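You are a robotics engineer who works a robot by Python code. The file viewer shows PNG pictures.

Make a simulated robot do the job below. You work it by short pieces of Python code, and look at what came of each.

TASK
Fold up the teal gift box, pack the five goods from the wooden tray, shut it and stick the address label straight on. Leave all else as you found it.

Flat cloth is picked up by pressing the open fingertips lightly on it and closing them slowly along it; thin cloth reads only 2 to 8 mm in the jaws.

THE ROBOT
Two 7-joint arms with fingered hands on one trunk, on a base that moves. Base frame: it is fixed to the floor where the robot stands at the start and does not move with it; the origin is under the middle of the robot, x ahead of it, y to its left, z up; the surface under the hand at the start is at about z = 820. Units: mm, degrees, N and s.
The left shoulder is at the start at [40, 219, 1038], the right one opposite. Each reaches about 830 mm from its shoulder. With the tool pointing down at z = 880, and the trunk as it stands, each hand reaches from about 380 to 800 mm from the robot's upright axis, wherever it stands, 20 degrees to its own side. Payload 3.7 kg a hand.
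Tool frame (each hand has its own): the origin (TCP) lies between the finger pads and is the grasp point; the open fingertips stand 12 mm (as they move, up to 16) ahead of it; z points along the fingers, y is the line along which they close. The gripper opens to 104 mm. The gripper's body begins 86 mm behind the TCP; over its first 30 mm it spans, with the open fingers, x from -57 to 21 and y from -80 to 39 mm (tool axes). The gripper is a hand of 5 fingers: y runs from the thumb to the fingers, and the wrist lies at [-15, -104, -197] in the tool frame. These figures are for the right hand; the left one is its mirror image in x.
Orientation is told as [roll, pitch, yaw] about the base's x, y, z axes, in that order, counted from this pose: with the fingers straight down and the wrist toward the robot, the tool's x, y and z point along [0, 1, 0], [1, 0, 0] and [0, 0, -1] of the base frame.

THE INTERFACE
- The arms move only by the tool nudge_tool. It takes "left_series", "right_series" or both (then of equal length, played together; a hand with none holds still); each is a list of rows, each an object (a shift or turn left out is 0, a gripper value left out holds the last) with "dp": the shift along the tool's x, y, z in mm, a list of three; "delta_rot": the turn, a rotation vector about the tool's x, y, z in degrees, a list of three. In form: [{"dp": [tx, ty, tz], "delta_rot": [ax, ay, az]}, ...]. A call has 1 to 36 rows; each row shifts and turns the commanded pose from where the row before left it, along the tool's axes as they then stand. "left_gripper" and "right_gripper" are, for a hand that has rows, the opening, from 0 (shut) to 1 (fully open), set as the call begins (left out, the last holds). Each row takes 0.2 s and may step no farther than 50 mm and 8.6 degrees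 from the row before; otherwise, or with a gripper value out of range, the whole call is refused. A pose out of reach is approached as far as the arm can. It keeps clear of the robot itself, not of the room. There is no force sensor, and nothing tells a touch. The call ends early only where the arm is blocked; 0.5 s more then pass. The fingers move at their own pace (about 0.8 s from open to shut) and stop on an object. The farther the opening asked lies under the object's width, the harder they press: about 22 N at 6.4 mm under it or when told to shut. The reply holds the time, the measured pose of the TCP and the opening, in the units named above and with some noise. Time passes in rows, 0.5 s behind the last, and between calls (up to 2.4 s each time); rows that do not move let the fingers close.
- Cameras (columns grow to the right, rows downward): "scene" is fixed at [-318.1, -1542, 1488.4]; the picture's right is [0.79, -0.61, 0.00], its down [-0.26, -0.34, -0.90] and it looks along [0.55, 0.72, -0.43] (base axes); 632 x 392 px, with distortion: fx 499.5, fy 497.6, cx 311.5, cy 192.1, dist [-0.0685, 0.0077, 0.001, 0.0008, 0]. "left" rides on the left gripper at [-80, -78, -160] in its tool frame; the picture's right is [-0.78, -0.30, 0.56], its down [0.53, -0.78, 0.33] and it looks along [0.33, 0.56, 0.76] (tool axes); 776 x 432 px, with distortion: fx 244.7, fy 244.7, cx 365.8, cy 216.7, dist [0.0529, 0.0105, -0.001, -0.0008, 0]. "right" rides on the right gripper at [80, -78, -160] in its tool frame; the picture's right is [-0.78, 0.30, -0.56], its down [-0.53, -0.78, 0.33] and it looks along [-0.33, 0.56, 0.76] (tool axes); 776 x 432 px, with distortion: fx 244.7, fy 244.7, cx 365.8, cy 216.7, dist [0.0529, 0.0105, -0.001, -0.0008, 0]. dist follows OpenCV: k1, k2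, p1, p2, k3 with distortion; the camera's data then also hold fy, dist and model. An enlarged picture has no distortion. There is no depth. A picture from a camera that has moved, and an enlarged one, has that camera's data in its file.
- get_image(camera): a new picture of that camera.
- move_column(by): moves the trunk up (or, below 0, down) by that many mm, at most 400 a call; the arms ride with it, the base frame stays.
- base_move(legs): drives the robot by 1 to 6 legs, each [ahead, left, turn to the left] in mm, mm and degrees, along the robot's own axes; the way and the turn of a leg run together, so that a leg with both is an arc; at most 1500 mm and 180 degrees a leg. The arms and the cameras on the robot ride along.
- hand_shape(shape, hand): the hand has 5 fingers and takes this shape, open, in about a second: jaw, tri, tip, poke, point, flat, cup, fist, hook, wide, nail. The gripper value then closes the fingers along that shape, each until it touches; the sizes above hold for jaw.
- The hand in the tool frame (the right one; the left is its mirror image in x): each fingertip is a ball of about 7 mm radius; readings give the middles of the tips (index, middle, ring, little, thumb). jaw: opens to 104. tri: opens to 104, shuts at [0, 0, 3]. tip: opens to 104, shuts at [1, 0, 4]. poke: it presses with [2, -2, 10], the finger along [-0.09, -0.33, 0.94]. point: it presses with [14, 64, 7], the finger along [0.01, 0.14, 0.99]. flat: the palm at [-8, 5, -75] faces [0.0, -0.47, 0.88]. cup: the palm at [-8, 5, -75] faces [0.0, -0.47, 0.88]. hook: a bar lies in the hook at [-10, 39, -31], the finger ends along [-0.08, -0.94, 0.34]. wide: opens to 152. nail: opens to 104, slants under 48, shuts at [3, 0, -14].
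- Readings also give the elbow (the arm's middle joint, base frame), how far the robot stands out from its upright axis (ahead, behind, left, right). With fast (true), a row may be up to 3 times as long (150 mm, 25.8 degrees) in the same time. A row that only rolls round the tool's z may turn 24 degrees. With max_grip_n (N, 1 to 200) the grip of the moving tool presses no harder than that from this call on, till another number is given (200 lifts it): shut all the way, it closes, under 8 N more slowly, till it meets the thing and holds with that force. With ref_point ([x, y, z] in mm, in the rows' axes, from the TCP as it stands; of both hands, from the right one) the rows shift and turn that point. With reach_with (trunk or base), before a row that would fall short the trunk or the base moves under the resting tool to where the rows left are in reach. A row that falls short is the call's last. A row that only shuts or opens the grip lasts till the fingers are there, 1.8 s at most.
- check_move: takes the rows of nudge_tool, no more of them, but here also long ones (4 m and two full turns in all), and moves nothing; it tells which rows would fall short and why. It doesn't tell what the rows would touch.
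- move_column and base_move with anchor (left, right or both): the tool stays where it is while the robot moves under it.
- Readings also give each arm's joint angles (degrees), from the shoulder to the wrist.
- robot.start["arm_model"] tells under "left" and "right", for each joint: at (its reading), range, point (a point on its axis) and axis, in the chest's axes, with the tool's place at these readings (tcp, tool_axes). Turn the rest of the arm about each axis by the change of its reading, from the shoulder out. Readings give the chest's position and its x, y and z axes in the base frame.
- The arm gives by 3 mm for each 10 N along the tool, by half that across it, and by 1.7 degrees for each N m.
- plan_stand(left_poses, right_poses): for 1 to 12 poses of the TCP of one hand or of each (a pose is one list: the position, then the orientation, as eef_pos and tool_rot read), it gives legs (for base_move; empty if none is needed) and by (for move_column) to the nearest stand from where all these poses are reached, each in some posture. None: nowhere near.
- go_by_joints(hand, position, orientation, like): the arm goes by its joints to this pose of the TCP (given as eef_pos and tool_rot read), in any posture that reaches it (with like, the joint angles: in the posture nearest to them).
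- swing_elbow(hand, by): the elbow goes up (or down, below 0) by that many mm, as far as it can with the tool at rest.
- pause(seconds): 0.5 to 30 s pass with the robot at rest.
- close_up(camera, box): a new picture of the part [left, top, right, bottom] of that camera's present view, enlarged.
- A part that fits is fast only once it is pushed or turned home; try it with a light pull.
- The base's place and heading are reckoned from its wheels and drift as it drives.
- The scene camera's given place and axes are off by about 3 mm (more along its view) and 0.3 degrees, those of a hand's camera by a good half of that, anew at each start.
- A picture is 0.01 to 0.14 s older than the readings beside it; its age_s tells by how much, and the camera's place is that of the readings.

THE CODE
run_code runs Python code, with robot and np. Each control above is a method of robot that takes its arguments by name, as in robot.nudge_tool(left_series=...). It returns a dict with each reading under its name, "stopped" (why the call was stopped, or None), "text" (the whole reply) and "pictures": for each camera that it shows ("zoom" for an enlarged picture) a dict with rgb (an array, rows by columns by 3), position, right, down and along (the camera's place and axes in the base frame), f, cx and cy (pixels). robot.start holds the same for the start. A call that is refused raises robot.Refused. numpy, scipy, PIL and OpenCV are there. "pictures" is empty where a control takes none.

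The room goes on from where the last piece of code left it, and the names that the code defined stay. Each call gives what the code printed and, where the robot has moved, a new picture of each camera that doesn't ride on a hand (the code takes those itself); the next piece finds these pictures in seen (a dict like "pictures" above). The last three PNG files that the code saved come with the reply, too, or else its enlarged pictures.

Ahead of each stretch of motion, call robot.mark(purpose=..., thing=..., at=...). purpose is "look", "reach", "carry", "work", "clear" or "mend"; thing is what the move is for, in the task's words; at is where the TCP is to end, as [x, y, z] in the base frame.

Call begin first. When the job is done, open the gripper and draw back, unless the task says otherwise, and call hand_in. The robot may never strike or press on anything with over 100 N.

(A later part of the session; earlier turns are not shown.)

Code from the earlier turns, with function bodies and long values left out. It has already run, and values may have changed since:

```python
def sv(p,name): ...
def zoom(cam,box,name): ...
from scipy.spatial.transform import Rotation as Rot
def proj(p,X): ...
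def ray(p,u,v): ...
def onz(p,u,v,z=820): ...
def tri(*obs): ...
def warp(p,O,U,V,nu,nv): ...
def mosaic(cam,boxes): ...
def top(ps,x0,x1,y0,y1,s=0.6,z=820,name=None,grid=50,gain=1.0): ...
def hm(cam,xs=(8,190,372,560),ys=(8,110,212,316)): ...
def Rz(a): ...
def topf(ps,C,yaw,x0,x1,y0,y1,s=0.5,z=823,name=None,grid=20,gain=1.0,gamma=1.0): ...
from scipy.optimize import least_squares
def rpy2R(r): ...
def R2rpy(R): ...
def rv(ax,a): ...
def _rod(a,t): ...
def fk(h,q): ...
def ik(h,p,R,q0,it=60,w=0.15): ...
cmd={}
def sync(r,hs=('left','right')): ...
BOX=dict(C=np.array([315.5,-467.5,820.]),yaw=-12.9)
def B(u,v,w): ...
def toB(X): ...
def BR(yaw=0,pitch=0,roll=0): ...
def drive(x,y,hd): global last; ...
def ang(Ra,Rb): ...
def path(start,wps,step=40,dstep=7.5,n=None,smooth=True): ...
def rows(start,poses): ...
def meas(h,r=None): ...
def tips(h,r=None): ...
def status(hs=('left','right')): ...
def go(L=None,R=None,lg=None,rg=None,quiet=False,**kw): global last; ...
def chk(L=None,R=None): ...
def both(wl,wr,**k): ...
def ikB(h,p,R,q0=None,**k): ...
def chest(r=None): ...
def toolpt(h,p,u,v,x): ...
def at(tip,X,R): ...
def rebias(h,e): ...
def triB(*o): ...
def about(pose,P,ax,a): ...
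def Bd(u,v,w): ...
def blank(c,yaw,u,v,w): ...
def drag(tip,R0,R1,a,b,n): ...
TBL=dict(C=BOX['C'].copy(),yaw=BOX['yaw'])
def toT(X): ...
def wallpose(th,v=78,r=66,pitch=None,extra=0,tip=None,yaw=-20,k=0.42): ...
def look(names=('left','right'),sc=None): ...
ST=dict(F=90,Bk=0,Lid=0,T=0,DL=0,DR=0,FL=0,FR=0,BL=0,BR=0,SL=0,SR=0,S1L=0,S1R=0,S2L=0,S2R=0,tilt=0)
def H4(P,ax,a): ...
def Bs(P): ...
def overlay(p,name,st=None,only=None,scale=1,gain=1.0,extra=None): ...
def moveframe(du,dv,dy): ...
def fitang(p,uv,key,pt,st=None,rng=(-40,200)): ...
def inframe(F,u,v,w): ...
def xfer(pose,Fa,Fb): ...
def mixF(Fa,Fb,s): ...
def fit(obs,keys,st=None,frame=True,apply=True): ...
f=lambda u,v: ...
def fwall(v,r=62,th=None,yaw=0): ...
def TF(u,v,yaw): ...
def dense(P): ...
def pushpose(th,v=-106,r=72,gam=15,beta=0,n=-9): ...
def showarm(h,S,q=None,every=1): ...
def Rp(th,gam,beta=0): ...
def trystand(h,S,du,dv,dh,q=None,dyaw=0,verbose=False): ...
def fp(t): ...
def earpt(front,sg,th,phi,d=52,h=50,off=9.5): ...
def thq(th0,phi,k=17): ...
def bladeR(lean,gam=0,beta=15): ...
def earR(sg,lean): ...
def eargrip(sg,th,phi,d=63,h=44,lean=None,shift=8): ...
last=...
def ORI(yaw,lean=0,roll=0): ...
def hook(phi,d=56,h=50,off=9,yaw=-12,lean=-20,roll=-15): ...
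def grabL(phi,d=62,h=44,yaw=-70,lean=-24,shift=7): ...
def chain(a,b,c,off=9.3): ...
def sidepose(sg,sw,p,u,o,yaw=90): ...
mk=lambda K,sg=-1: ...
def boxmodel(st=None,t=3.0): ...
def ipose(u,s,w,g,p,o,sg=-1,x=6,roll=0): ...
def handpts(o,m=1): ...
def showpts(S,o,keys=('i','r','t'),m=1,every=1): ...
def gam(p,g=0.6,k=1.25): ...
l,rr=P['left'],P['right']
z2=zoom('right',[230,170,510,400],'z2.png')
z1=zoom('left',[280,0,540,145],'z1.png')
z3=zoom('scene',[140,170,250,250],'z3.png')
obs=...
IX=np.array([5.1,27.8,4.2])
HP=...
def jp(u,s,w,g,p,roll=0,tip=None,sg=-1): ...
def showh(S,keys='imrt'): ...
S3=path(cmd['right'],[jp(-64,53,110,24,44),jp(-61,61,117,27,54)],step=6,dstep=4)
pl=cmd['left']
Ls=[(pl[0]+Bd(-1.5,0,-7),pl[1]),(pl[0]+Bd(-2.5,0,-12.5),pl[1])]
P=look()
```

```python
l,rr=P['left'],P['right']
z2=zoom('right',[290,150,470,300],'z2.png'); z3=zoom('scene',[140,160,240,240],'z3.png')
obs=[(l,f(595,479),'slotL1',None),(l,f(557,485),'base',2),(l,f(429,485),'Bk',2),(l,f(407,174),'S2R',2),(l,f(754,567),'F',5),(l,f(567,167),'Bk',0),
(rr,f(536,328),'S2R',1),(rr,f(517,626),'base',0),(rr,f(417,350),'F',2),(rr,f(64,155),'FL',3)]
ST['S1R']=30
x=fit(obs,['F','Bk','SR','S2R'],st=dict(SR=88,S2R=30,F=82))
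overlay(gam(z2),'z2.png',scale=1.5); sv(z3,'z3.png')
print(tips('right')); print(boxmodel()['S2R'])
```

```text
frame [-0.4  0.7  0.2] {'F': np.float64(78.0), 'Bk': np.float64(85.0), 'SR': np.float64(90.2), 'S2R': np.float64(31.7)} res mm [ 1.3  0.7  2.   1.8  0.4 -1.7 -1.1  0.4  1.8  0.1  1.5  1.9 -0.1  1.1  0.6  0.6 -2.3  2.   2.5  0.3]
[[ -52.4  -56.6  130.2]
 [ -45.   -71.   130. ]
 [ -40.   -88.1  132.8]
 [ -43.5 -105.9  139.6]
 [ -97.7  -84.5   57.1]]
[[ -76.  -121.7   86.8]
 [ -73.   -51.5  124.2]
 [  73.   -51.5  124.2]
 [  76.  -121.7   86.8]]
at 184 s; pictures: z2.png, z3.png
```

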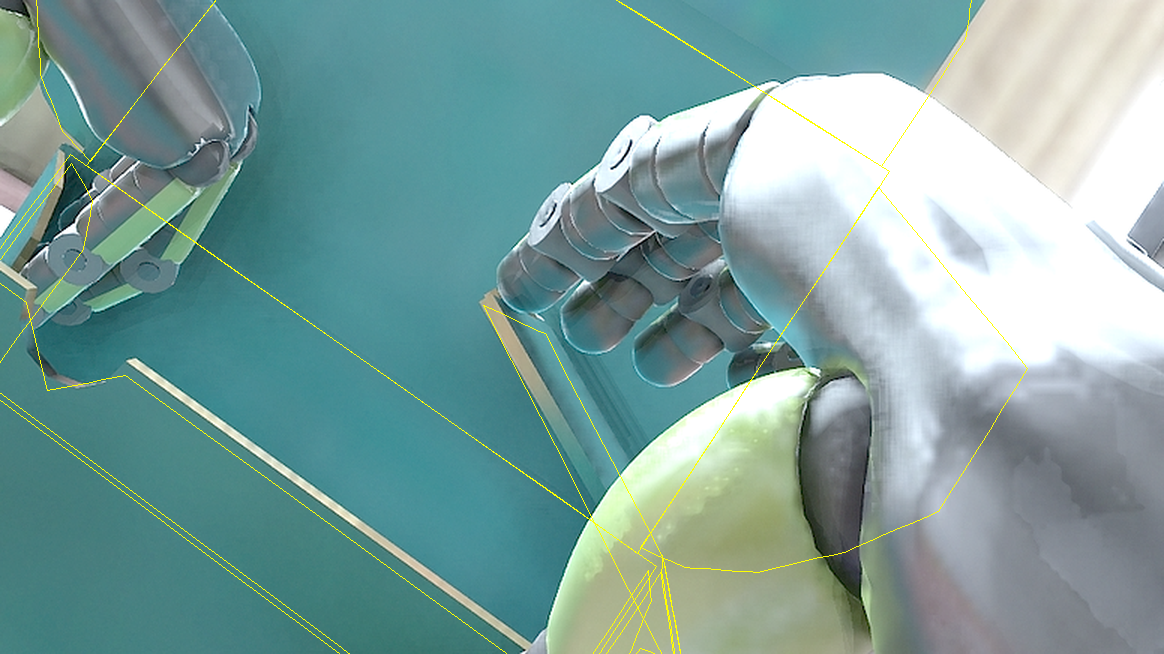

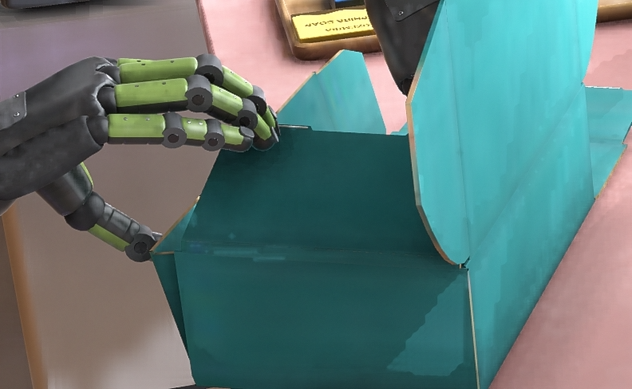

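```python
ST['Bk']=90.5
def sethp(h='right'):
    global IX,HP
    T=np.array(last[h+'_fingertips']); m=1 if h=='right' else -1
    IX=T[0]; HP=dict(zip('imrlt',T)); HP['wr']=np.array([-15*m,-104,-197.]); HP['cam']=np.array([80*m,-78,-160.])
sethp()
S4=path(cmd['right'],[jp(-46,62,123,31,48),jp(-39,65,114,35,42)],step=6,dstep=4)
showh(S4)
robot.mark(purpose='work',thing='front wall of the gift box',at=[float(x) for x in S4[-1][0]])
go(None,S4); status(('left',))
P=look()
ST.update(SR=90,S1R=36,S2R=36,F=88)
overlay(gam(P['left'],0.8,1.1),'left.png',scale=1.5); overlay(gam(P['right'],0.8,1.1),'right.png',scale=1.5)
```

```text
0 ('i', [-50, -60, 127]) ('m', [-42, -74, 127]) ('r', [-36, -91, 130]) ('t', [-97, -92, 57])
1 ('i', [-46, -62, 123]) ('m', [-38, -76, 123]) ('r', [-31, -92, 126]) ('t', [-96, -97, 56])
2 ('i', [-42, -64, 119]) ('m', [-34, -77, 119]) ('r', [-26, -93, 122]) ('t', [-94, -103, 55])
3 ('i', [-39, -65, 114]) ('m', [-30, -78, 114]) ('r', [-22, -94, 117]) ('t', [-91, -108, 54])
right B [-63.7 -90.2  88.2] err [1.1 0.1 0.8] rpy [  0.  -42.4  34.6] aerr 0.6 w 80.4 q [  22.   21.  -76.  121.  132.   78. -107.]
   index [-38.2 -65.1 116. ] mid [-28.6 -78.5 115. ] thumb [ -88.7 -108.1   54.4] | tool [6.2, 44.8, 3.2] [-0.5, -45.5, 4.2]
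left B [31.2 74.4 38.8] err [ 1.  -4.  10.3] rpy [ 23.3  -8.2 -66.8] aerr 0.7 w 0.0 q [ 47.  34. -51.  76.  91. -55. -82.]
   index [26.9 74.4 33.8] mid [39.5 82.  41.5] thumb [26.6 88.  35. ] | tool [-5.5, -2.4, 2.7] [0.4, -14.7, 2.0]
at 185 s; pictures: scene, left.png, right.png
```

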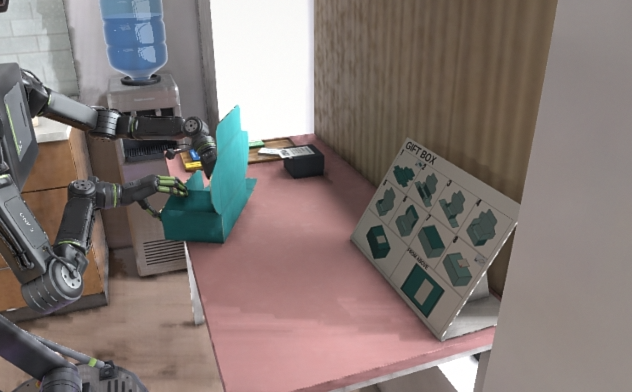

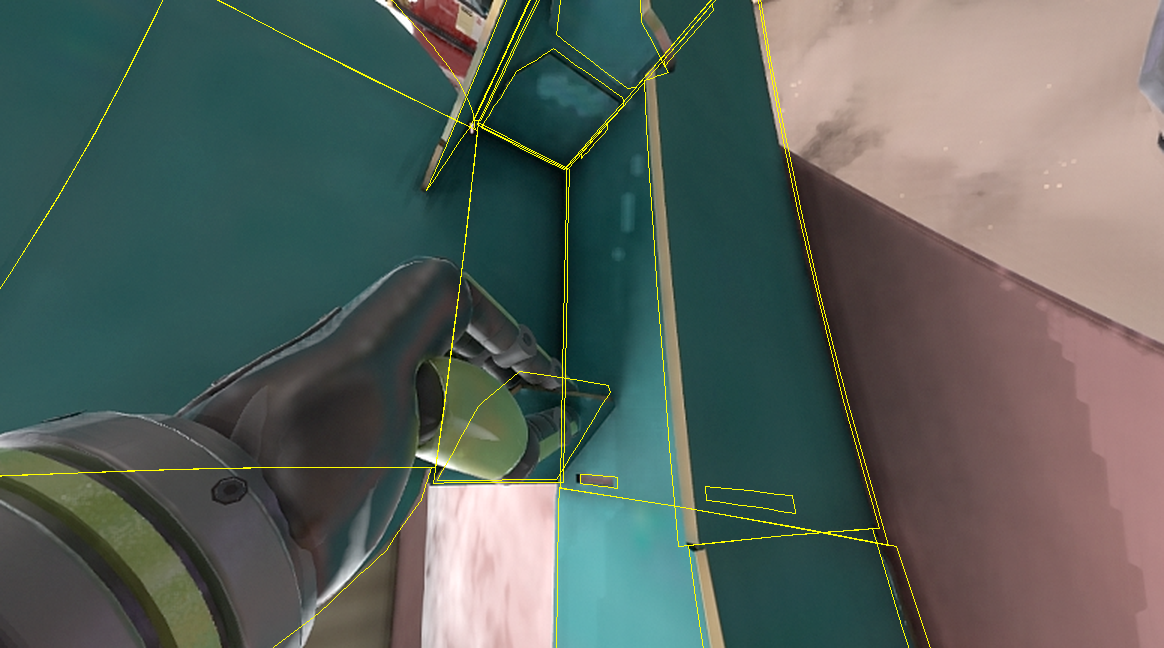

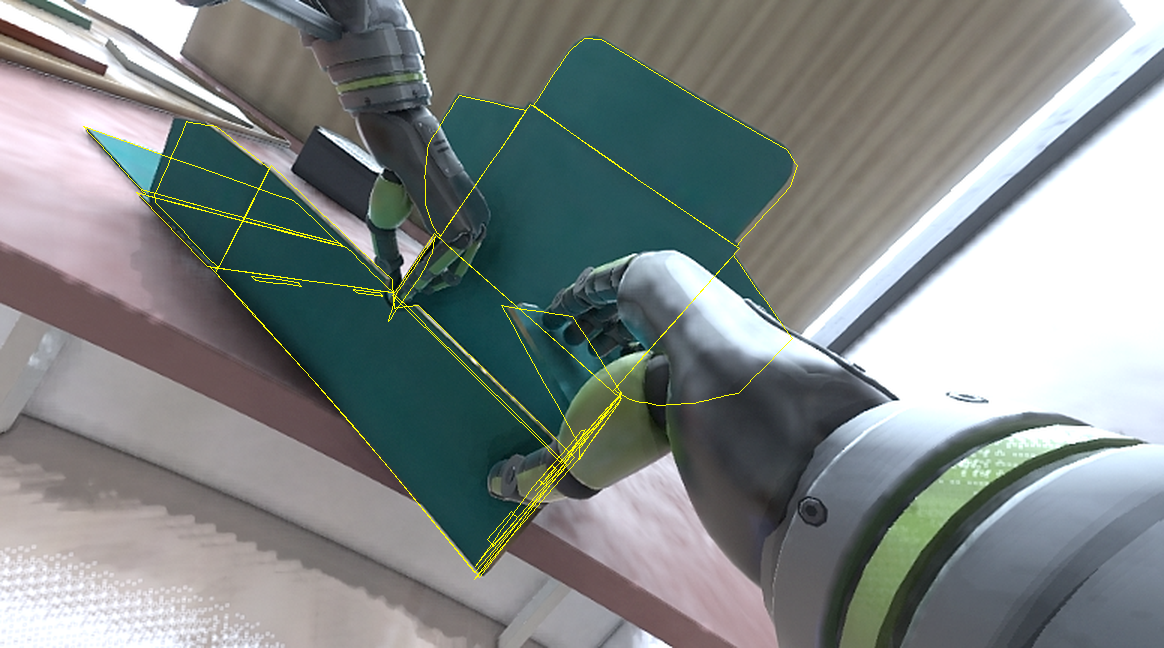

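```python
ST['F']=87; sethp()
S5=path(cmd['right'],[jp(-37,61,99,37,36),jp(-34,58,84,39,29),jp(-31,58,70,40,23)],step=8,dstep=4)
showh(S5)
robot.mark(purpose='work',thing='right side wall of the gift box',at=[float(x) for x in S5[-1][0]])
go(None,S5[:4]); 
err=toB(meas('right')[0])-toB(cmd['right'][0])
if err[2]<5: go(None,S5[4:])
status(('left',))
P=look(sc=[140,160,240,240])
ST.update(SR=90,S1R=60,S2R=60,F=88)
overlay(gam(P['left'],0.8,1.1),'left.png',scale=1.5); overlay(gam(P['right'],0.8,1.1),'right.png',scale=1.5)
```

```text
0 ('i', [-38, -62, 105]) ('m', [-28, -76, 104]) ('r', [-19, -91, 107]) ('t', [-91, -109, 48])
1 ('i', [-36, -60, 96]) ('m', [-26, -73, 95]) ('r', [-17, -88, 98]) ('t', [-91, -110, 44])
2 ('i', [-35, -59, 88]) ('m', [-24, -71, 87]) ('r', [-15, -86, 91]) ('t', [-91, -112, 41])
3 ('i', [-33, -58, 79]) ('m', [-23, -70, 78]) ('r', [-13, -85, 82]) ('t', [-91, -114, 37])
4 ('i', [-31, -58, 70]) ('m', [-20, -71, 69]) ('r', [-10, -85, 73]) ('t', [-90, -116, 34])
right B [-58.7 -88.2  63.1] err [2.5 0.6 1.3] rpy [  0.1 -27.3  39.1] aerr 0.5 w 74.6 q [  26.   22.  -71.  122.  155.   78. -115.]
   index [-31.3 -58.2  79.2] mid [-20.1 -70.1  79.7] thumb [ -88.3 -112.2   40.2] | tool [6.0, 43.0, 4.1] [0.0, -44.4, 2.8]
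right B [-58.5 -89.8  56.5] err [1.  0.2 1.1] rpy [ -0.1 -23.3  40. ] aerr 0.3 w 73.8 q [  27.   22.  -70.  122.  161.   79. -118.]
   index [-30.9 -58.8  69.7] mid [-19.  -70.8  69.6] thumb [ -88.9 -115.3   36.4] | tool [6.0, 43.0, 4.1] [0.0, -44.4, 2.8]
left B [30.8 76.3 38.7] err [ 0.6 -2.2 10.2] rpy [ 23.3  -8.4 -66.6] aerr 0.9 w 0.0 q [ 47.  34. -51.  76.  91. -55. -82.]
   index [27.3 74.3 33.3] mid [39.  83.9 41.4] thumb [26.6 88.8 34.7] | tool [-5.8, -0.4, 3.4] [0.2, -13.6, 2.3]
at 187 s; pictures: scene, z3.png, left.png, right.png
```

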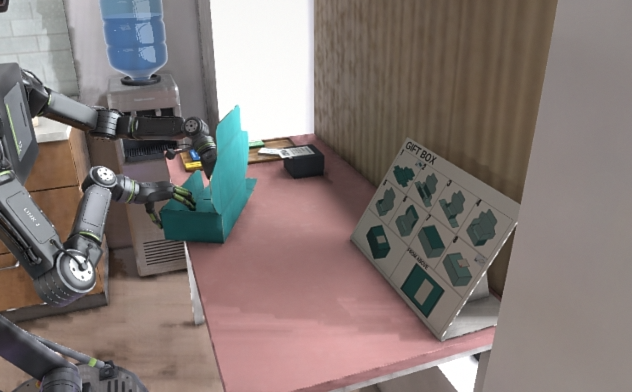

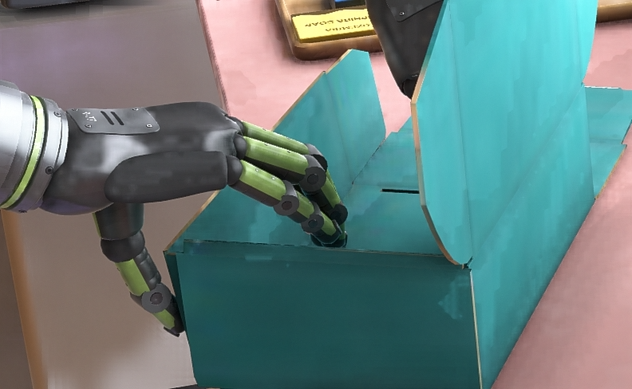

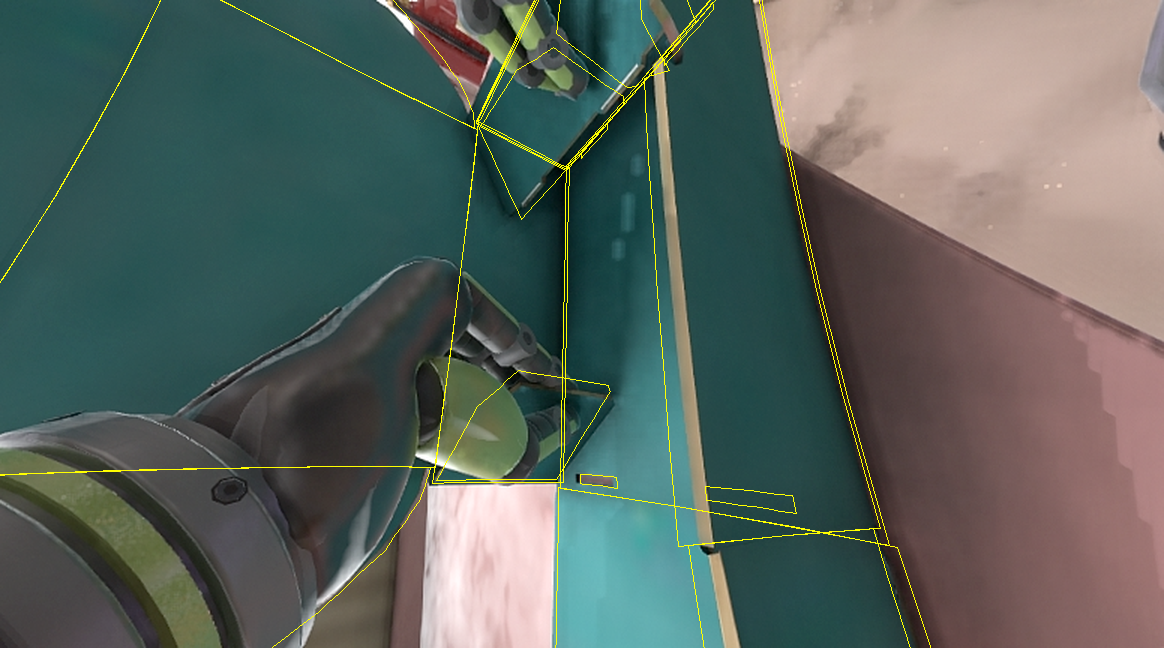

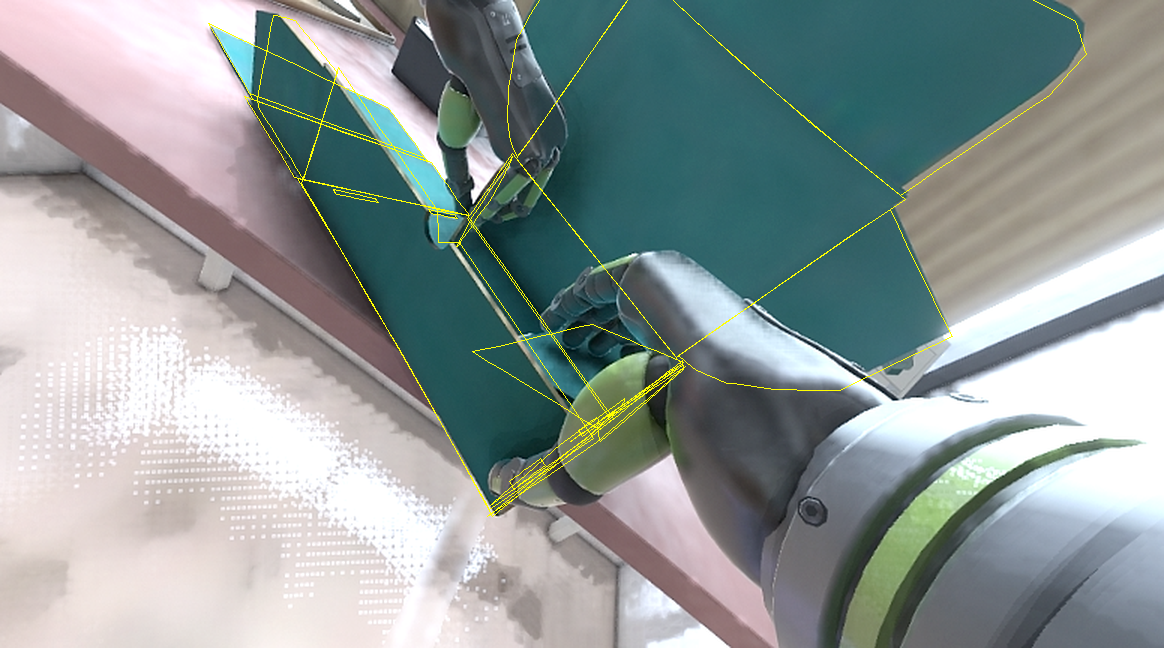

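```python
sethp(); RG=HP['r']
S6=path(cmd['right'],[jp(-11,88,63,42,14,tip=RG),jp(-11,88,59,52,10,tip=RG),jp(-8,83,55,70,8,tip=RG),jp(-5,79,51,90,6,tip=RG)],step=10,dstep=6)
showh(S6,'irlt'); r=chk(None,S6); showarm('right',S6,every=2)
```

```text
0 ('i', [-33, -63, 62]) ('r', [-11, -86, 66]) ('l', [-5, -102, 78]) ('t', [-92, -122, 37])
1 ('i', [-35, -66, 57]) ('r', [-11, -88, 62]) ('l', [-4, -102, 74]) ('t', [-92, -130, 39])
2 ('i', [-37, -69, 55]) ('r', [-11, -88, 60]) ('l', [-2, -101, 72]) ('t', [-88, -138, 40])
3 ('i', [-38, -70, 54]) ('r', [-10, -87, 58]) ('l', [0, -99, 71]) ('t', [-82, -144, 40])
4 ('i', [-39, -71, 52]) ('r', [-9, -85, 57]) ('l', [3, -96, 70]) ('t', [-75, -150, 40])
5 ('i', [-39, -73, 51]) ('r', [-8, -84, 56]) ('l', [5, -93, 68]) ('t', [-68, -155, 40])
6 ('i', [-39, -75, 50]) ('r', [-8, -82, 54]) ('l', [6, -90, 67]) ('t', [-60, -159, 39])
7 ('i', [-39, -77, 49]) ('r', [-7, -81, 53]) ('l', [8, -87, 66]) ('t', [-51, -163, 39])
8 ('i', [-39, -79, 48]) ('r', [-6, -80, 52]) ('l', [9, -85, 65]) ('t', [-41, -166, 39])
9 ('i', [-38, -81, 46]) ('r', [-5, -79, 51]) ('l', [11, -82, 64]) ('t', [-32, -168, 39])
right hand would fall short: row 3, 4, 5, 6, 7, 8, 9, 10 (row 3: joint 5, 7 at its end (1 is at the shoulder); short by 6.0 mm and 6.0 degrees; another posture of the arm reaches the last pose; with reach_with the robot looks for a place from which the rows are in reach)
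right fingertips at the last pose, as now bent (base frame): [[117.0, -400.0, 867.0], [129.0, -412.0, 866.0], [141.0, -422.0, 871.0], [150.0, -435.0, 884.0], [59.0, -467.0, 858.0]]
0 [-61. -95.  53.] [   3.    4.  -41.  122.  161.   73. -154.] 0.0 elbow [-416. -227.   73.] wrist [-226.  -49.  210.]
2 [ -61. -105.   51.] [   2.   -1.  -32.  124.  162.   78. -170.] 75.3 elbow [-422. -200.   73.] wrist [-208.  -73.  227.]
4 [ -54. -112.   50.] [   6.    8.  -31.  127.  162.   80. -170.] 184.1 elbow [-397. -249.   78.] wrist [-201. -105.  242.]
6 [ -47. -118.   48.] [  11.   18.  -32.  132.  162.   81. -170.] 294.6 elbow [-375. -307.   94.] wrist [-206. -137.  263.]
8 [ -37. -122.   47.] [  19.   31.  -37.  139.  162.   79. -170.] 405.5 elbow [-345. -374.  134.] wrist [-221. -161.  294.]
9 [ -32. -124.   46.] [ 107.   22. -145.  110.  162.   12.  -59.] 17.9 elbow [-161. -328.  462.] wrist [-106. -149.  236.]
at 187 s; pictures: scene
```

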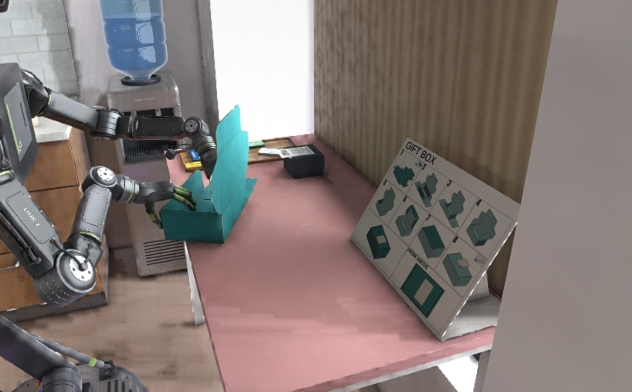

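```python
def ike(h,p,R,q0,swv,it=40):
    """IK with elbow swivel angle (deg, 0=down, +=outward/up), no limits"""
    c,A=chest(); p=A.T@(p-c); R=A.T@R; q=np.array(q0,float); sg=-1 if h=='right' else 1
    def swivel(pts):
        S,E,W=pts[1],pts[3],pts[5]; n=(W-S)/np.linalg.norm(W-S); d=np.array([0,0,-1.]); d=d-n*(d@n); d/=np.linalg.norm(d); o_=sg*np.cross(n,d)
        return np.degrees(np.arctan2((E-S)@o_,(E-S)@d))
    def res(q):
        pp,RR,pts,_=fk(h,q); return np.r_[p-pp,200*Rot.from_matrix(R@RR.T).as_rotvec(),0 if swv is None else 2*(swivel(pts)-swv),0.01*(q-q0)]
    o_=least_squares(res,q,max_nfev=it); return o_.x,swivel(fk(h,o_.x)[2])
q0=np.array(last['right_joint angles']); q,s0=ike('right',*meas('right'),q0,None); print(q.round(),s0)
for s_ in np.arange(s0,130,12):
    q,_=ike('right',*meas('right'),q,s_); print(round(s_),q.round())
for p_ in (10,25,40):
  for s_ in (15,35,55,80,105):
    q=q0.copy()
    for t in np.linspace(0,1,6): q,_=ike('right',*jp(-11,88,60,40,23+(p_-23)*t,tip=RG),q,s0+(s_-s0)*t)
    row=[]
    for g in range(40,95,5):
        q,_=ike('right',*jp(-11,88,60,g,p_,tip=RG),q,s_)
        if g%10==0: row.append(q[4:].round().astype(int).tolist())
    print(p_,s_,row)
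```

```text
[  27.   22.  -70.  122.  161.   79. -117.] 42.244448872113324
42 [  27.   22.  -70.  122.  161.   79. -117.]
54 [  38.   25.  -81.  122.  165.   82. -107.]
66 [ 49.  25. -92. 122. 168.  85. -96.]
78 [  60.   24. -103.  122.  173.   86.  -86.]
90 [  70.   21. -114.  122.  177.   87.  -75.]
102 [  80.   16. -123.  122.  182.   87.  -64.]
114 [  88.   10. -131.  122.  187.   87.  -53.]
126 [  95.    3. -139.  122.  191.   85.  -42.]
10 15 [[168, 85, -148], [178, 80, -160], [190, 77, -174], [202, 77, -187], [214, 79, -201], [224, 83, -212]]
10 35 [[176, 87, -130], [183, 80, -142], [194, 73, -155], [206, 70, -170], [219, 69, -186], [231, 71, -200]]
10 55 [[184, 87, -112], [188, 78, -123], [196, 69, -137], [207, 61, -153], [221, 57, -171], [236, 57, -189]]
10 80 [[193, 84, -90], [193, 73, -100], [197, 62, -113], [205, 51, -128], [218, 43, -148], [237, 38, -173]]
10 105 [[201, 77, -68], [196, 68, -77], [194, 56, -87], [196, 43, -99], [204, 31, -117], [226, 21, -146]]
25 15 [[153, 65, -138], [167, 56, -154], [187, 51, -175], [208, 53, -196], [225, 59, -213], [237, 67, -226]]
25 35 [[155, 73, -121], [165, 60, -133], [180, 50, -151], [202, 45, -174], [225, 47, -198], [242, 53, -216]]
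25 55 [[160, 80, -104], [164, 65, -113], [174, 51, -127], [192, 40, -149], [219, 35, -177], [245, 37, -205]]
25 80 [[168, 86, -82], [166, 71, -90], [167, 55, -99], [175, 38, -113], [195, 24, -137], [239, 18, -184]]
25 105 [[178, 88, -60], [170, 76, -67], [164, 60, -73], [160, 43, -79], [158, 26, -83], [154, 9, -85]]
40 15 [[128, 48, -117], [145, 32, -134], [184, 23, -174], [227, 29, -218], [247, 43, -238], [257, 56, -247]]
40 35 [[131, 61, -104], [137, 44, -112], [155, 26, -132], [205, 19, -183], [249, 27, -227], [267, 40, -244]]
40 55 [[136, 74, -91], [135, 56, -96], [140, 36, -104], [160, 18, -125], [237, 12, -203], [280, 24, -246]]
40 80 [[146, 88, -74], [139, 71, -78], [135, 51, -80], [131, 31, -81], [122, 12, -73], [-12, 7, 60]]
40 105 [[159, 98, -55], [147, 84, -60], [137, 67, -62], [127, 48, -59], [111, 31, -48], [77, 21, -16]]
at 187 s; pictures: none, as the robot has not moved
```

```python
def quietchk(L=None,R=None):
    import io,contextlib
    with contextlib.redirect_stdout(io.StringIO()): r=chk(L,R)
    return r['text'].split('\n')[0][:260]
for pm,pe in ((30,10),(33,10),(36,10),(40,10),(33,25),(36,30)):
    W=[(-12,89,64,41,27),(-17,93,58,46,pm-3),(-17,94,57,56,pm),(-14,93,57,72,pm+2),(-11,91,57,90,pm),(-8,88,54,95,pe)]
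    S6=path(cmd['right'],[jp(*w_,tip=RG) for w_ in W],step=10,dstep=5)
    print(pm,pe,len(S6),quietchk(None,S6))
```

```text
30 10 16 every row is in reach
33 10 17 every row is in reach
36 10 18 every row is in reach
40 10 19 every row is in reach
33 25 14 every row is in reach
36 30 14 every row is in reach
at 187 s; pictures: scene
```

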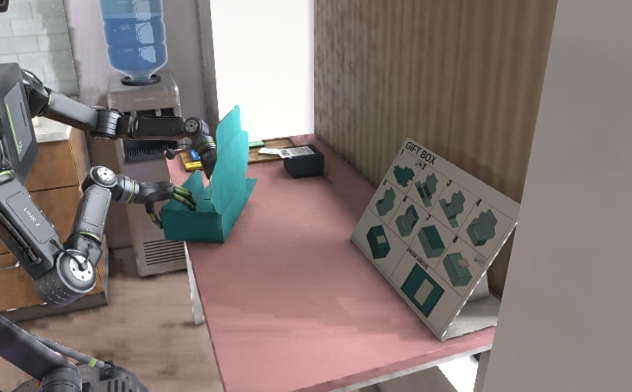

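```python
W=[(-12,89,64,41,27),(-18,93,58,46,29),(-18,94,57,56,32),(-14,92,57,72,33),(-10,89,56,89,29),(-6,84,52,92,10)]
S6=path(cmd['right'],[jp(*w_,tip=RG) for w_ in W],step=10,dstep=5)
showh(S6,'irlt'); t=quietchk(None,S6); print(t)
if 'fall short' not in t:
    go(None,S6); status(('left',))
    P=look(sc=[140,160,240,240])
    ST.update(SR=90,S1R=72,S2R=72,F=86)
    overlay(gam(P['left'],0.8,1.1),'left.png',scale=1.5); overlay(gam(P['right'],0.8,1.1),'right.png',scale=1.5)
```

```text
0 ('i', [-33, -63, 61]) ('r', [-11, -87, 66]) ('l', [-6, -104, 77]) ('t', [-89, -119, 24])
1 ('i', [-37, -67, 55]) ('r', [-15, -91, 60]) ('l', [-10, -107, 71]) ('t', [-90, -125, 16])
2 ('i', [-43, -71, 53]) ('r', [-18, -93, 58]) ('l', [-12, -109, 68]) ('t', [-90, -132, 11])
3 ('i', [-44, -74, 52]) ('r', [-19, -94, 57]) ('l', [-11, -110, 67]) ('t', [-86, -137, 8])
4 ('i', [-45, -76, 52]) ('r', [-18, -94, 57]) ('l', [-9, -109, 67]) ('t', [-81, -142, 7])
5 ('i', [-45, -77, 52]) ('r', [-17, -93, 57]) ('l', [-7, -108, 67]) ('t', [-76, -146, 6])
6 ('i', [-45, -79, 52]) ('r', [-15, -93, 57]) ('l', [-5, -106, 67]) ('t', [-70, -150, 6])
7 ('i', [-45, -81, 52]) ('r', [-14, -92, 57]) ('l', [-2, -105, 67]) ('t', [-64, -153, 6])
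8 ('i', [-44, -83, 52]) ('r', [-13, -91, 57]) ('l', [0, -103, 67]) ('t', [-57, -157, 6])
9 ('i', [-43, -85, 51]) ('r', [-11, -91, 56]) ('l', [3, -102, 67]) ('t', [-50, -161, 7])
10 ('i', [-42, -87, 51]) ('r', [-10, -90, 56]) ('l', [5, -100, 67]) ('t', [-43, -164, 8])
11 ('i', [-42, -88, 51]) ('r', [-10, -89, 56]) ('l', [5, -97, 66]) ('t', [-38, -166, 10])
12 ('i', [-41, -88, 49]) ('r', [-8, -88, 54]) ('l', [7, -94, 65]) ('t', [-35, -168, 15])
13 ('i', [-40, -88, 48]) ('r', [-7, -87, 53]) ('l', [8, -92, 65]) ('t', [-33, -171, 20])
14 ('i', [-39, -87, 47]) ('r', [-6, -85, 52]) ('l', [9, -90, 64]) ('t', [-31, -172, 27])
15 ('i', [-39, -87, 47]) ('r', [-6, -84, 52]) ('l', [10, -87, 65]) ('t', [-30, -173, 33])
every row is in reach
right B [ -29.9 -129.5   44.1] err [1.1 0.2 0.2] rpy [ -0.5 -10.1  91.9] aerr 0.5 w 74.5 q [ 102.   30. -141.  111.  165.   11.  -72.]
   index [-36.8 -84.6  47.7] mid [-20.2 -84.4  47.9] thumb [ -28.4 -172.7   33.6] | tool [5.5, 45.0, 4.3] [0.0, -44.4, 2.8]
left B [31.  75.6 38.5] err [ 0.8 -2.8 10. ] rpy [ 23.3  -8.3 -66.9] aerr 0.7 w 0.0 q [ 47.  34. -51.  76.  91. -55. -82.]
   index [26.6 75.5 32.8] mid [39.3 83.2 41.2] thumb [26.7 90.2 35. ] | tool [-5.9, -2.4, 3.3] [1.1, -15.4, 1.9]
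at 191 s; pictures: scene, z3.png, left.png, right.png
```

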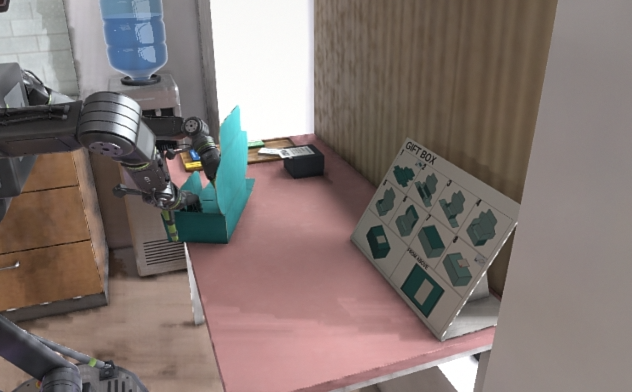

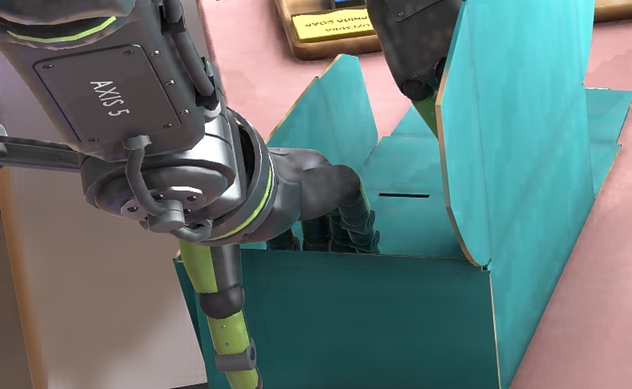

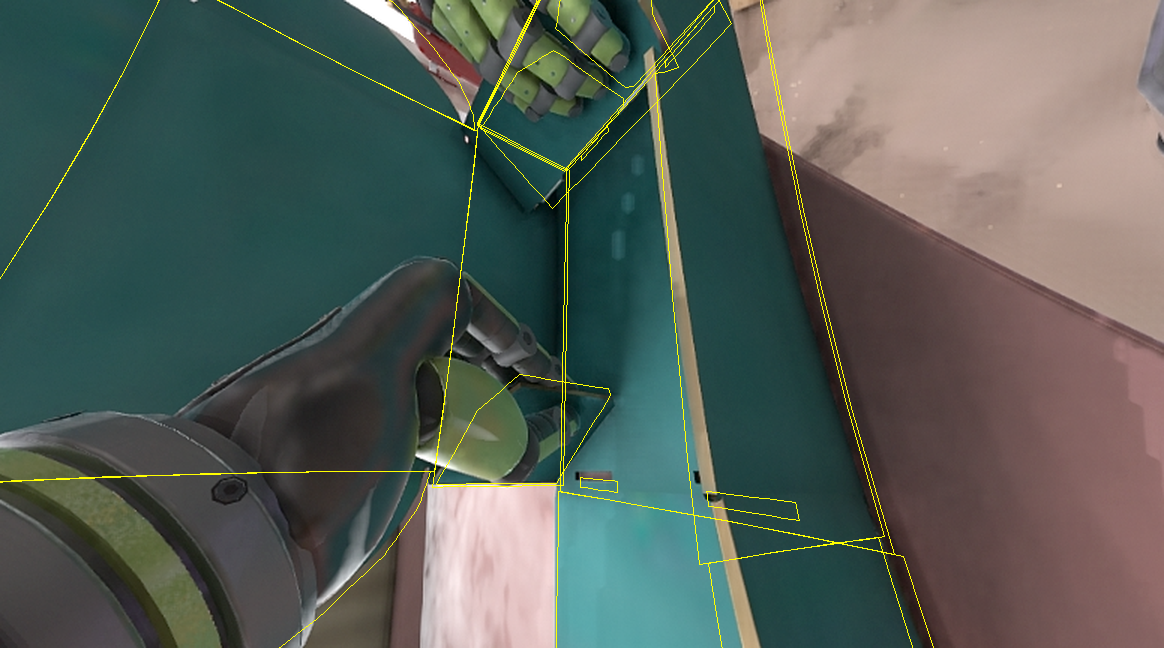

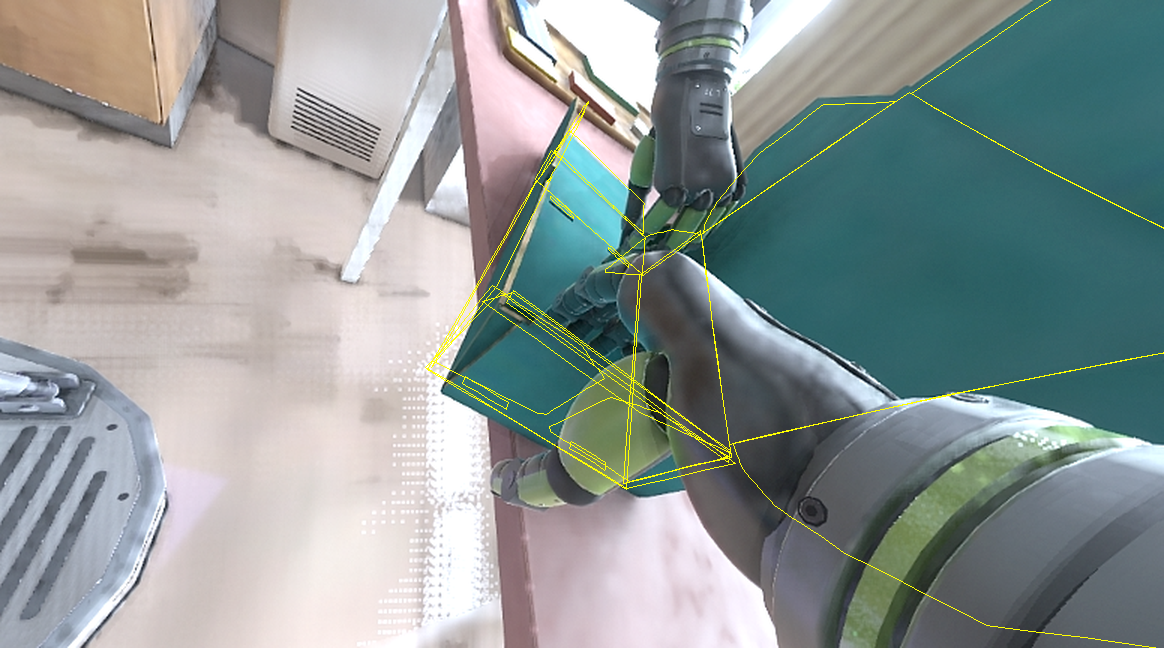

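```python
l,rr=P['left'],P['right']
obs=[(l,f(594,475),'slotL1',None),(l,f(556,484),'base',2),(l,f(529,211),'S2R',2),(l,f(712,496),'F',5),(l,f(650,52),'F',4),
(rr,f(441,390),'base',0),(rr,f(502,301),'F',1),(rr,f(637,497),'base',1),(rr,f(530,322),'SR',1)]
ST['S1R']=70
x=fit(obs[:-1],['F','S2R'],st=dict(SR=90,S2R=70,F=83))
overlay(gam(l,0.7,1.2),'left.png',scale=1.5); overlay(gam(rr,0.7,1.2),'right.png',scale=1.5)
status(); print(toT(BOX['C']),BOX['yaw']-TBL['yaw'])
```

```text
frame [ 6.3 -6.2  1.6] {'F': np.float64(82.3), 'S2R': np.float64(60.2)} res mm [-0.  -0.6  1.1 -0.1  2.3  5.7 -1.   1.7  0.8  0.3 -2.7  0.2 -1.6  1.9 -0.9  2.8]
left B [26.9 81.1 38.5] err [ 0.7 -2.8 10. ] rpy [ 23.3  -8.3 -68.5] aerr 0.7 w 0.0 q [ 47.  34. -51.  76.  91. -55. -82.]
   index [22.5 81.1 32.8] mid [35.4 88.4 41.2] thumb [23.  95.7 35. ] | tool [-5.9, -2.4, 3.3] [1.1, -15.4, 1.9]
right B [ -39.6 -122.3   44.1] err [1.1 0.2 0.2] rpy [ -0.5 -10.1  90.3] aerr 0.5 w 74.5 q [ 102.   30. -141.  111.  165.   11.  -72.]
   index [-45.3 -77.3  47.7] mid [-28.7 -77.5  47.9] thumb [ -39.3 -165.5   33.6] | tool [5.5, 45.0, 4.3] [0.0, -44.4, 2.8]
[25.5 49.6  0. ] -26.11130728144446
at 191 s; pictures: left.png, right.png
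```

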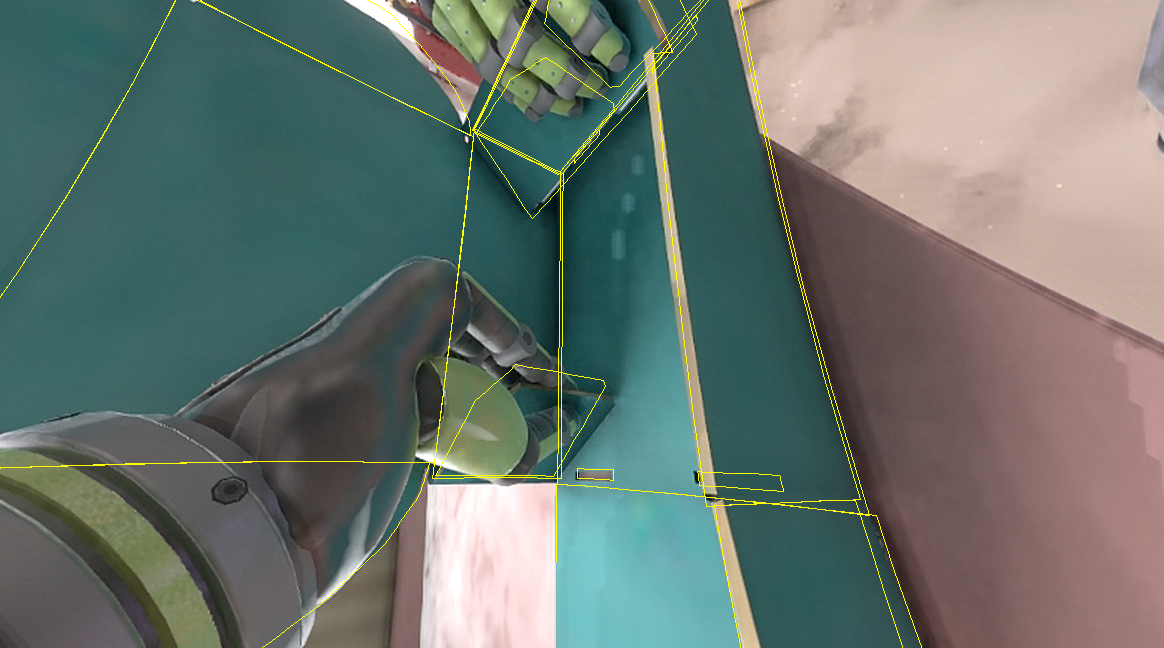

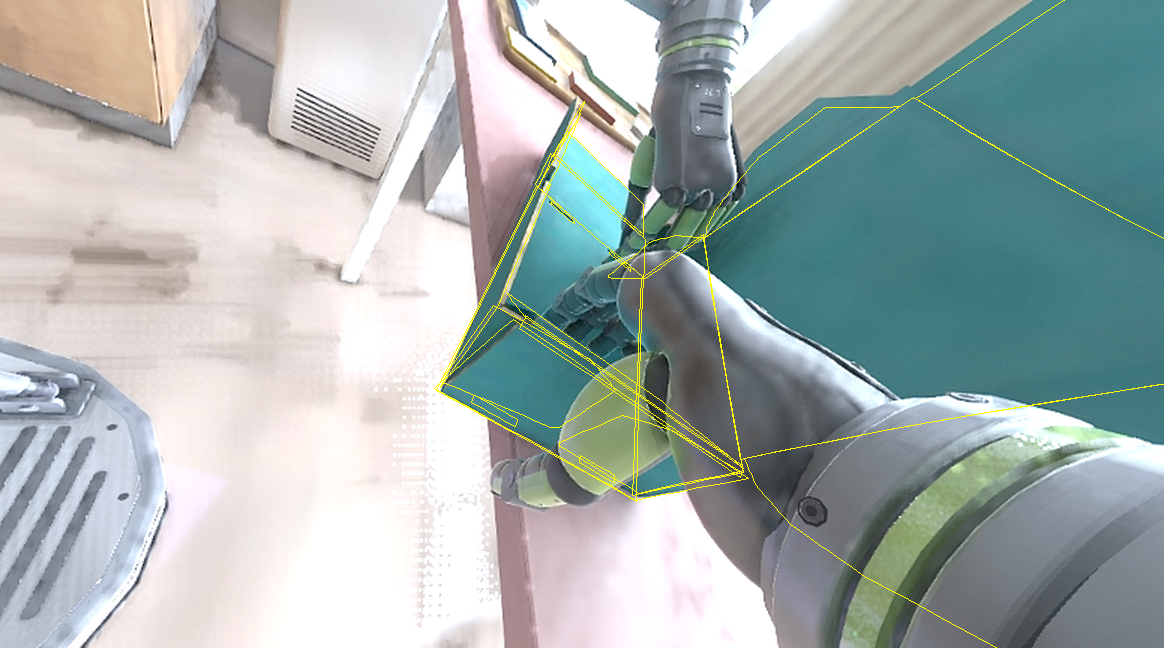

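```python
pr=cmd['right']
S7=[(pr[0]+Bd(1,1.5,-5),pr[1]),(pr[0]+Bd(2,3,-10),pr[1]),(pr[0]+Bd(2,3,-11),pr[1]),(pr[0]+Bd(2,3,-11),pr[1])]
print(quietchk(None,S7))
robot.mark(purpose='work',thing='right side wall of the gift box',at=[float(x) for x in S7[-1][0]])
r=go(None,S7,rg=0.0,max_grip_n=22); status(('left',)); print(r['text'][:300])
P=look(sc=[140,160,240,240])
ST.update(SR=90,S1R=90,S2R=90,F=88)
z1=zoom('left',[280,0,540,145],'z1.png'); overlay(gam(z1),'z1.png',scale=1.5); overlay(gam(P['right'],0.8,1.1),'right.png',scale=1.5); sv(P['scene'],'z3.png'); print(tips('right'))
```

```text
every row is in reach
right B [ -36.9 -119.5   34.9] err [ 1.8 -0.1  2. ] rpy [ -0.5 -10.1  90.3] aerr 0.5 w 63.4 q [ 100.   28. -141.  109.  161.   11.  -68.]
   index [-42.4 -73.7  39.5] mid [-26.2 -73.8  40. ] thumb [ -36.5 -149.1   26.3] | tool [5.2, 46.0, 3.5] [-0.2, -30.6, 3.3]
left B [26.8 81.1 38.5] err [ 0.6 -2.8 10. ] rpy [ 23.3  -8.3 -68.5] aerr 0.7 w 0.0 q [ 47.  34. -51.  76.  91. -55. -82.]
   index [22.4 81.1 32.8] mid [35.3 88.5 41.2] thumb [23.  95.8 35. ] | tool [-5.9, -2.4, 3.3] [1.1, -15.4, 1.9]
t: 192.1
left_eef_pos: [273.4, -336.8, 858.5]
left_tool_rot: [23.3, -8.3, -111.7]
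left_width: 0.0
left_shape: jaw
left_fingertips: [[-5.9, -2.4, 3.3], [11.0, -3.3, 1.2], [25.9, -3.8, -1.5], [42.1, 1.3, -12.2], [1.1, -15.4, 1.9]]
left_joint angles: [47.1, 34.1, -50.7, 76.4, 90.6, -55.1, -81.6]
left_e
[[ -42.4  -73.7   39.5]
 [ -26.2  -73.8   40. ]
 [  -9.2  -76.5   42.2]
 [   5.7  -84.8   53.4]
 [ -36.5 -149.1   26.3]]
at 194 s; pictures: scene, z1.png, right.png, z3.png
```

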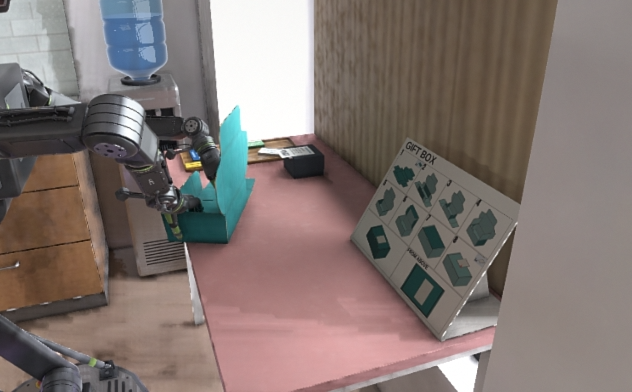

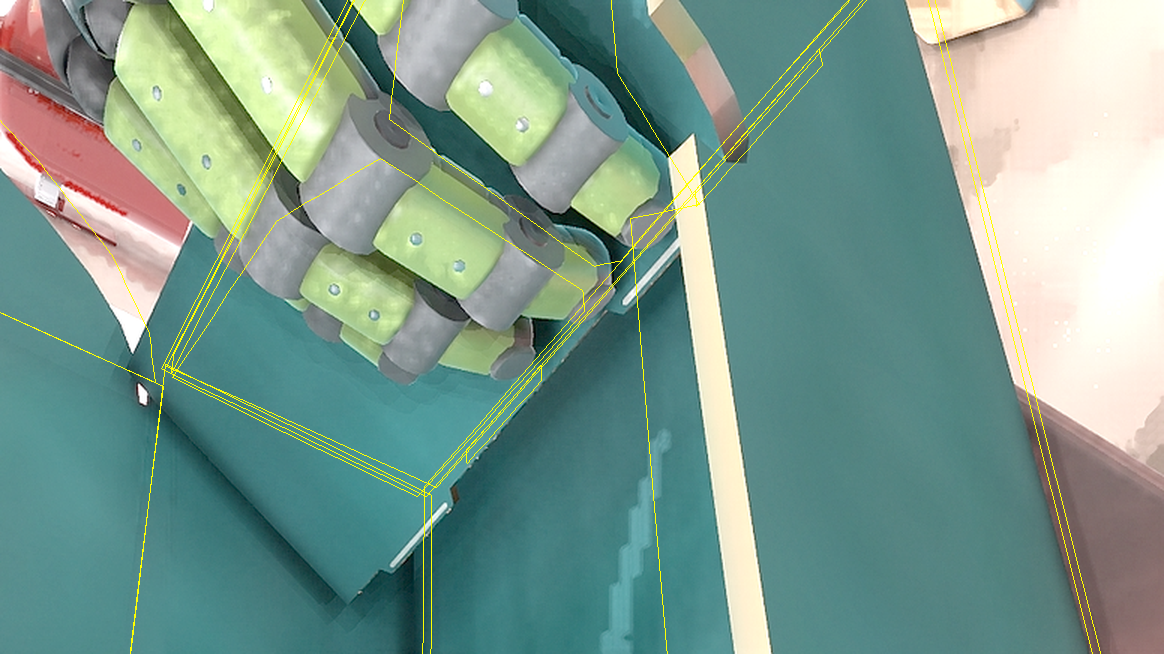

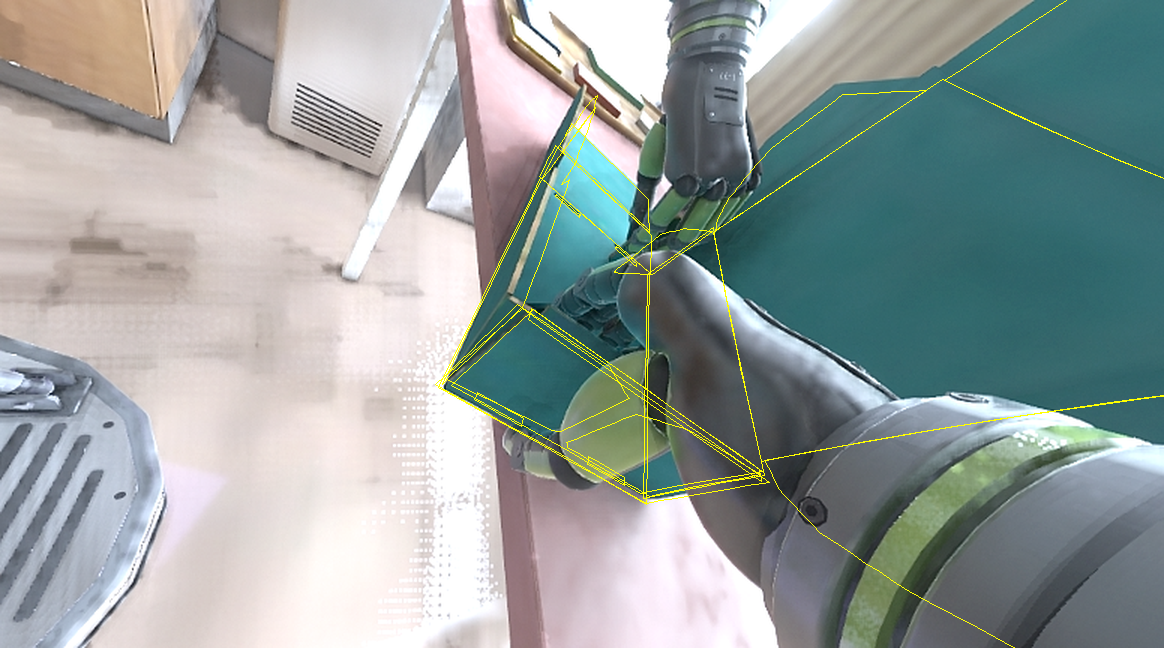

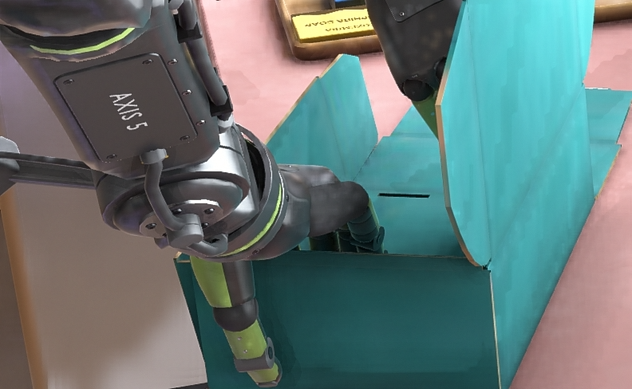

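```python
r=robot.get_image(camera='right'); print(r['t'],r.get('right_width'),r.get('right_fingertips'),r.get('right_eef_pos'))
z2=zoom('right',[290,170,490,350],'z2.png'); sv(gam(z2,0.7,1.2),'z2.png')
```

```text
Traceback (most recent call last):
  File "code123", line 2, in <module>
    r=robot.get_image(camera='right'); print(r['t'],r.get('right_width'),r.get('right_fingertips'),r.get('right_eef_pos'))
                                             ~^^^^^
KeyError: 't'
at 196 s; pictures: none, as the robot has not moved
```

```python
print(r.keys(), r['text'][:300])
r2=robot.check_move(right_series=[{'dp':[0,0,0]}]); print(r2['text'][:500], list(r2.keys()))
z2=zoom('right',[290,170,490,350],'z2.png'); sv(gam(z2,0.7,1.2),'z2.png')
```

```text
dict_keys(['stopped', 'text', 'taken', 'pictures']) taken
every row is in reach
right fingertips at the last pose, as now bent (base frame): [[114.0, -405.0, 856.0], [127.0, -416.0, 857.0], [140.0, -426.0, 861.0], [147.0, -440.0, 872.0], [75.0, -453.0, 847.0]] ['stopped', 'text', 'every row is in reach', 'right fingertips at the last pose, as now bent (base frame)', 'pictures']
at 198 s; pictures: scene, z2.png
```

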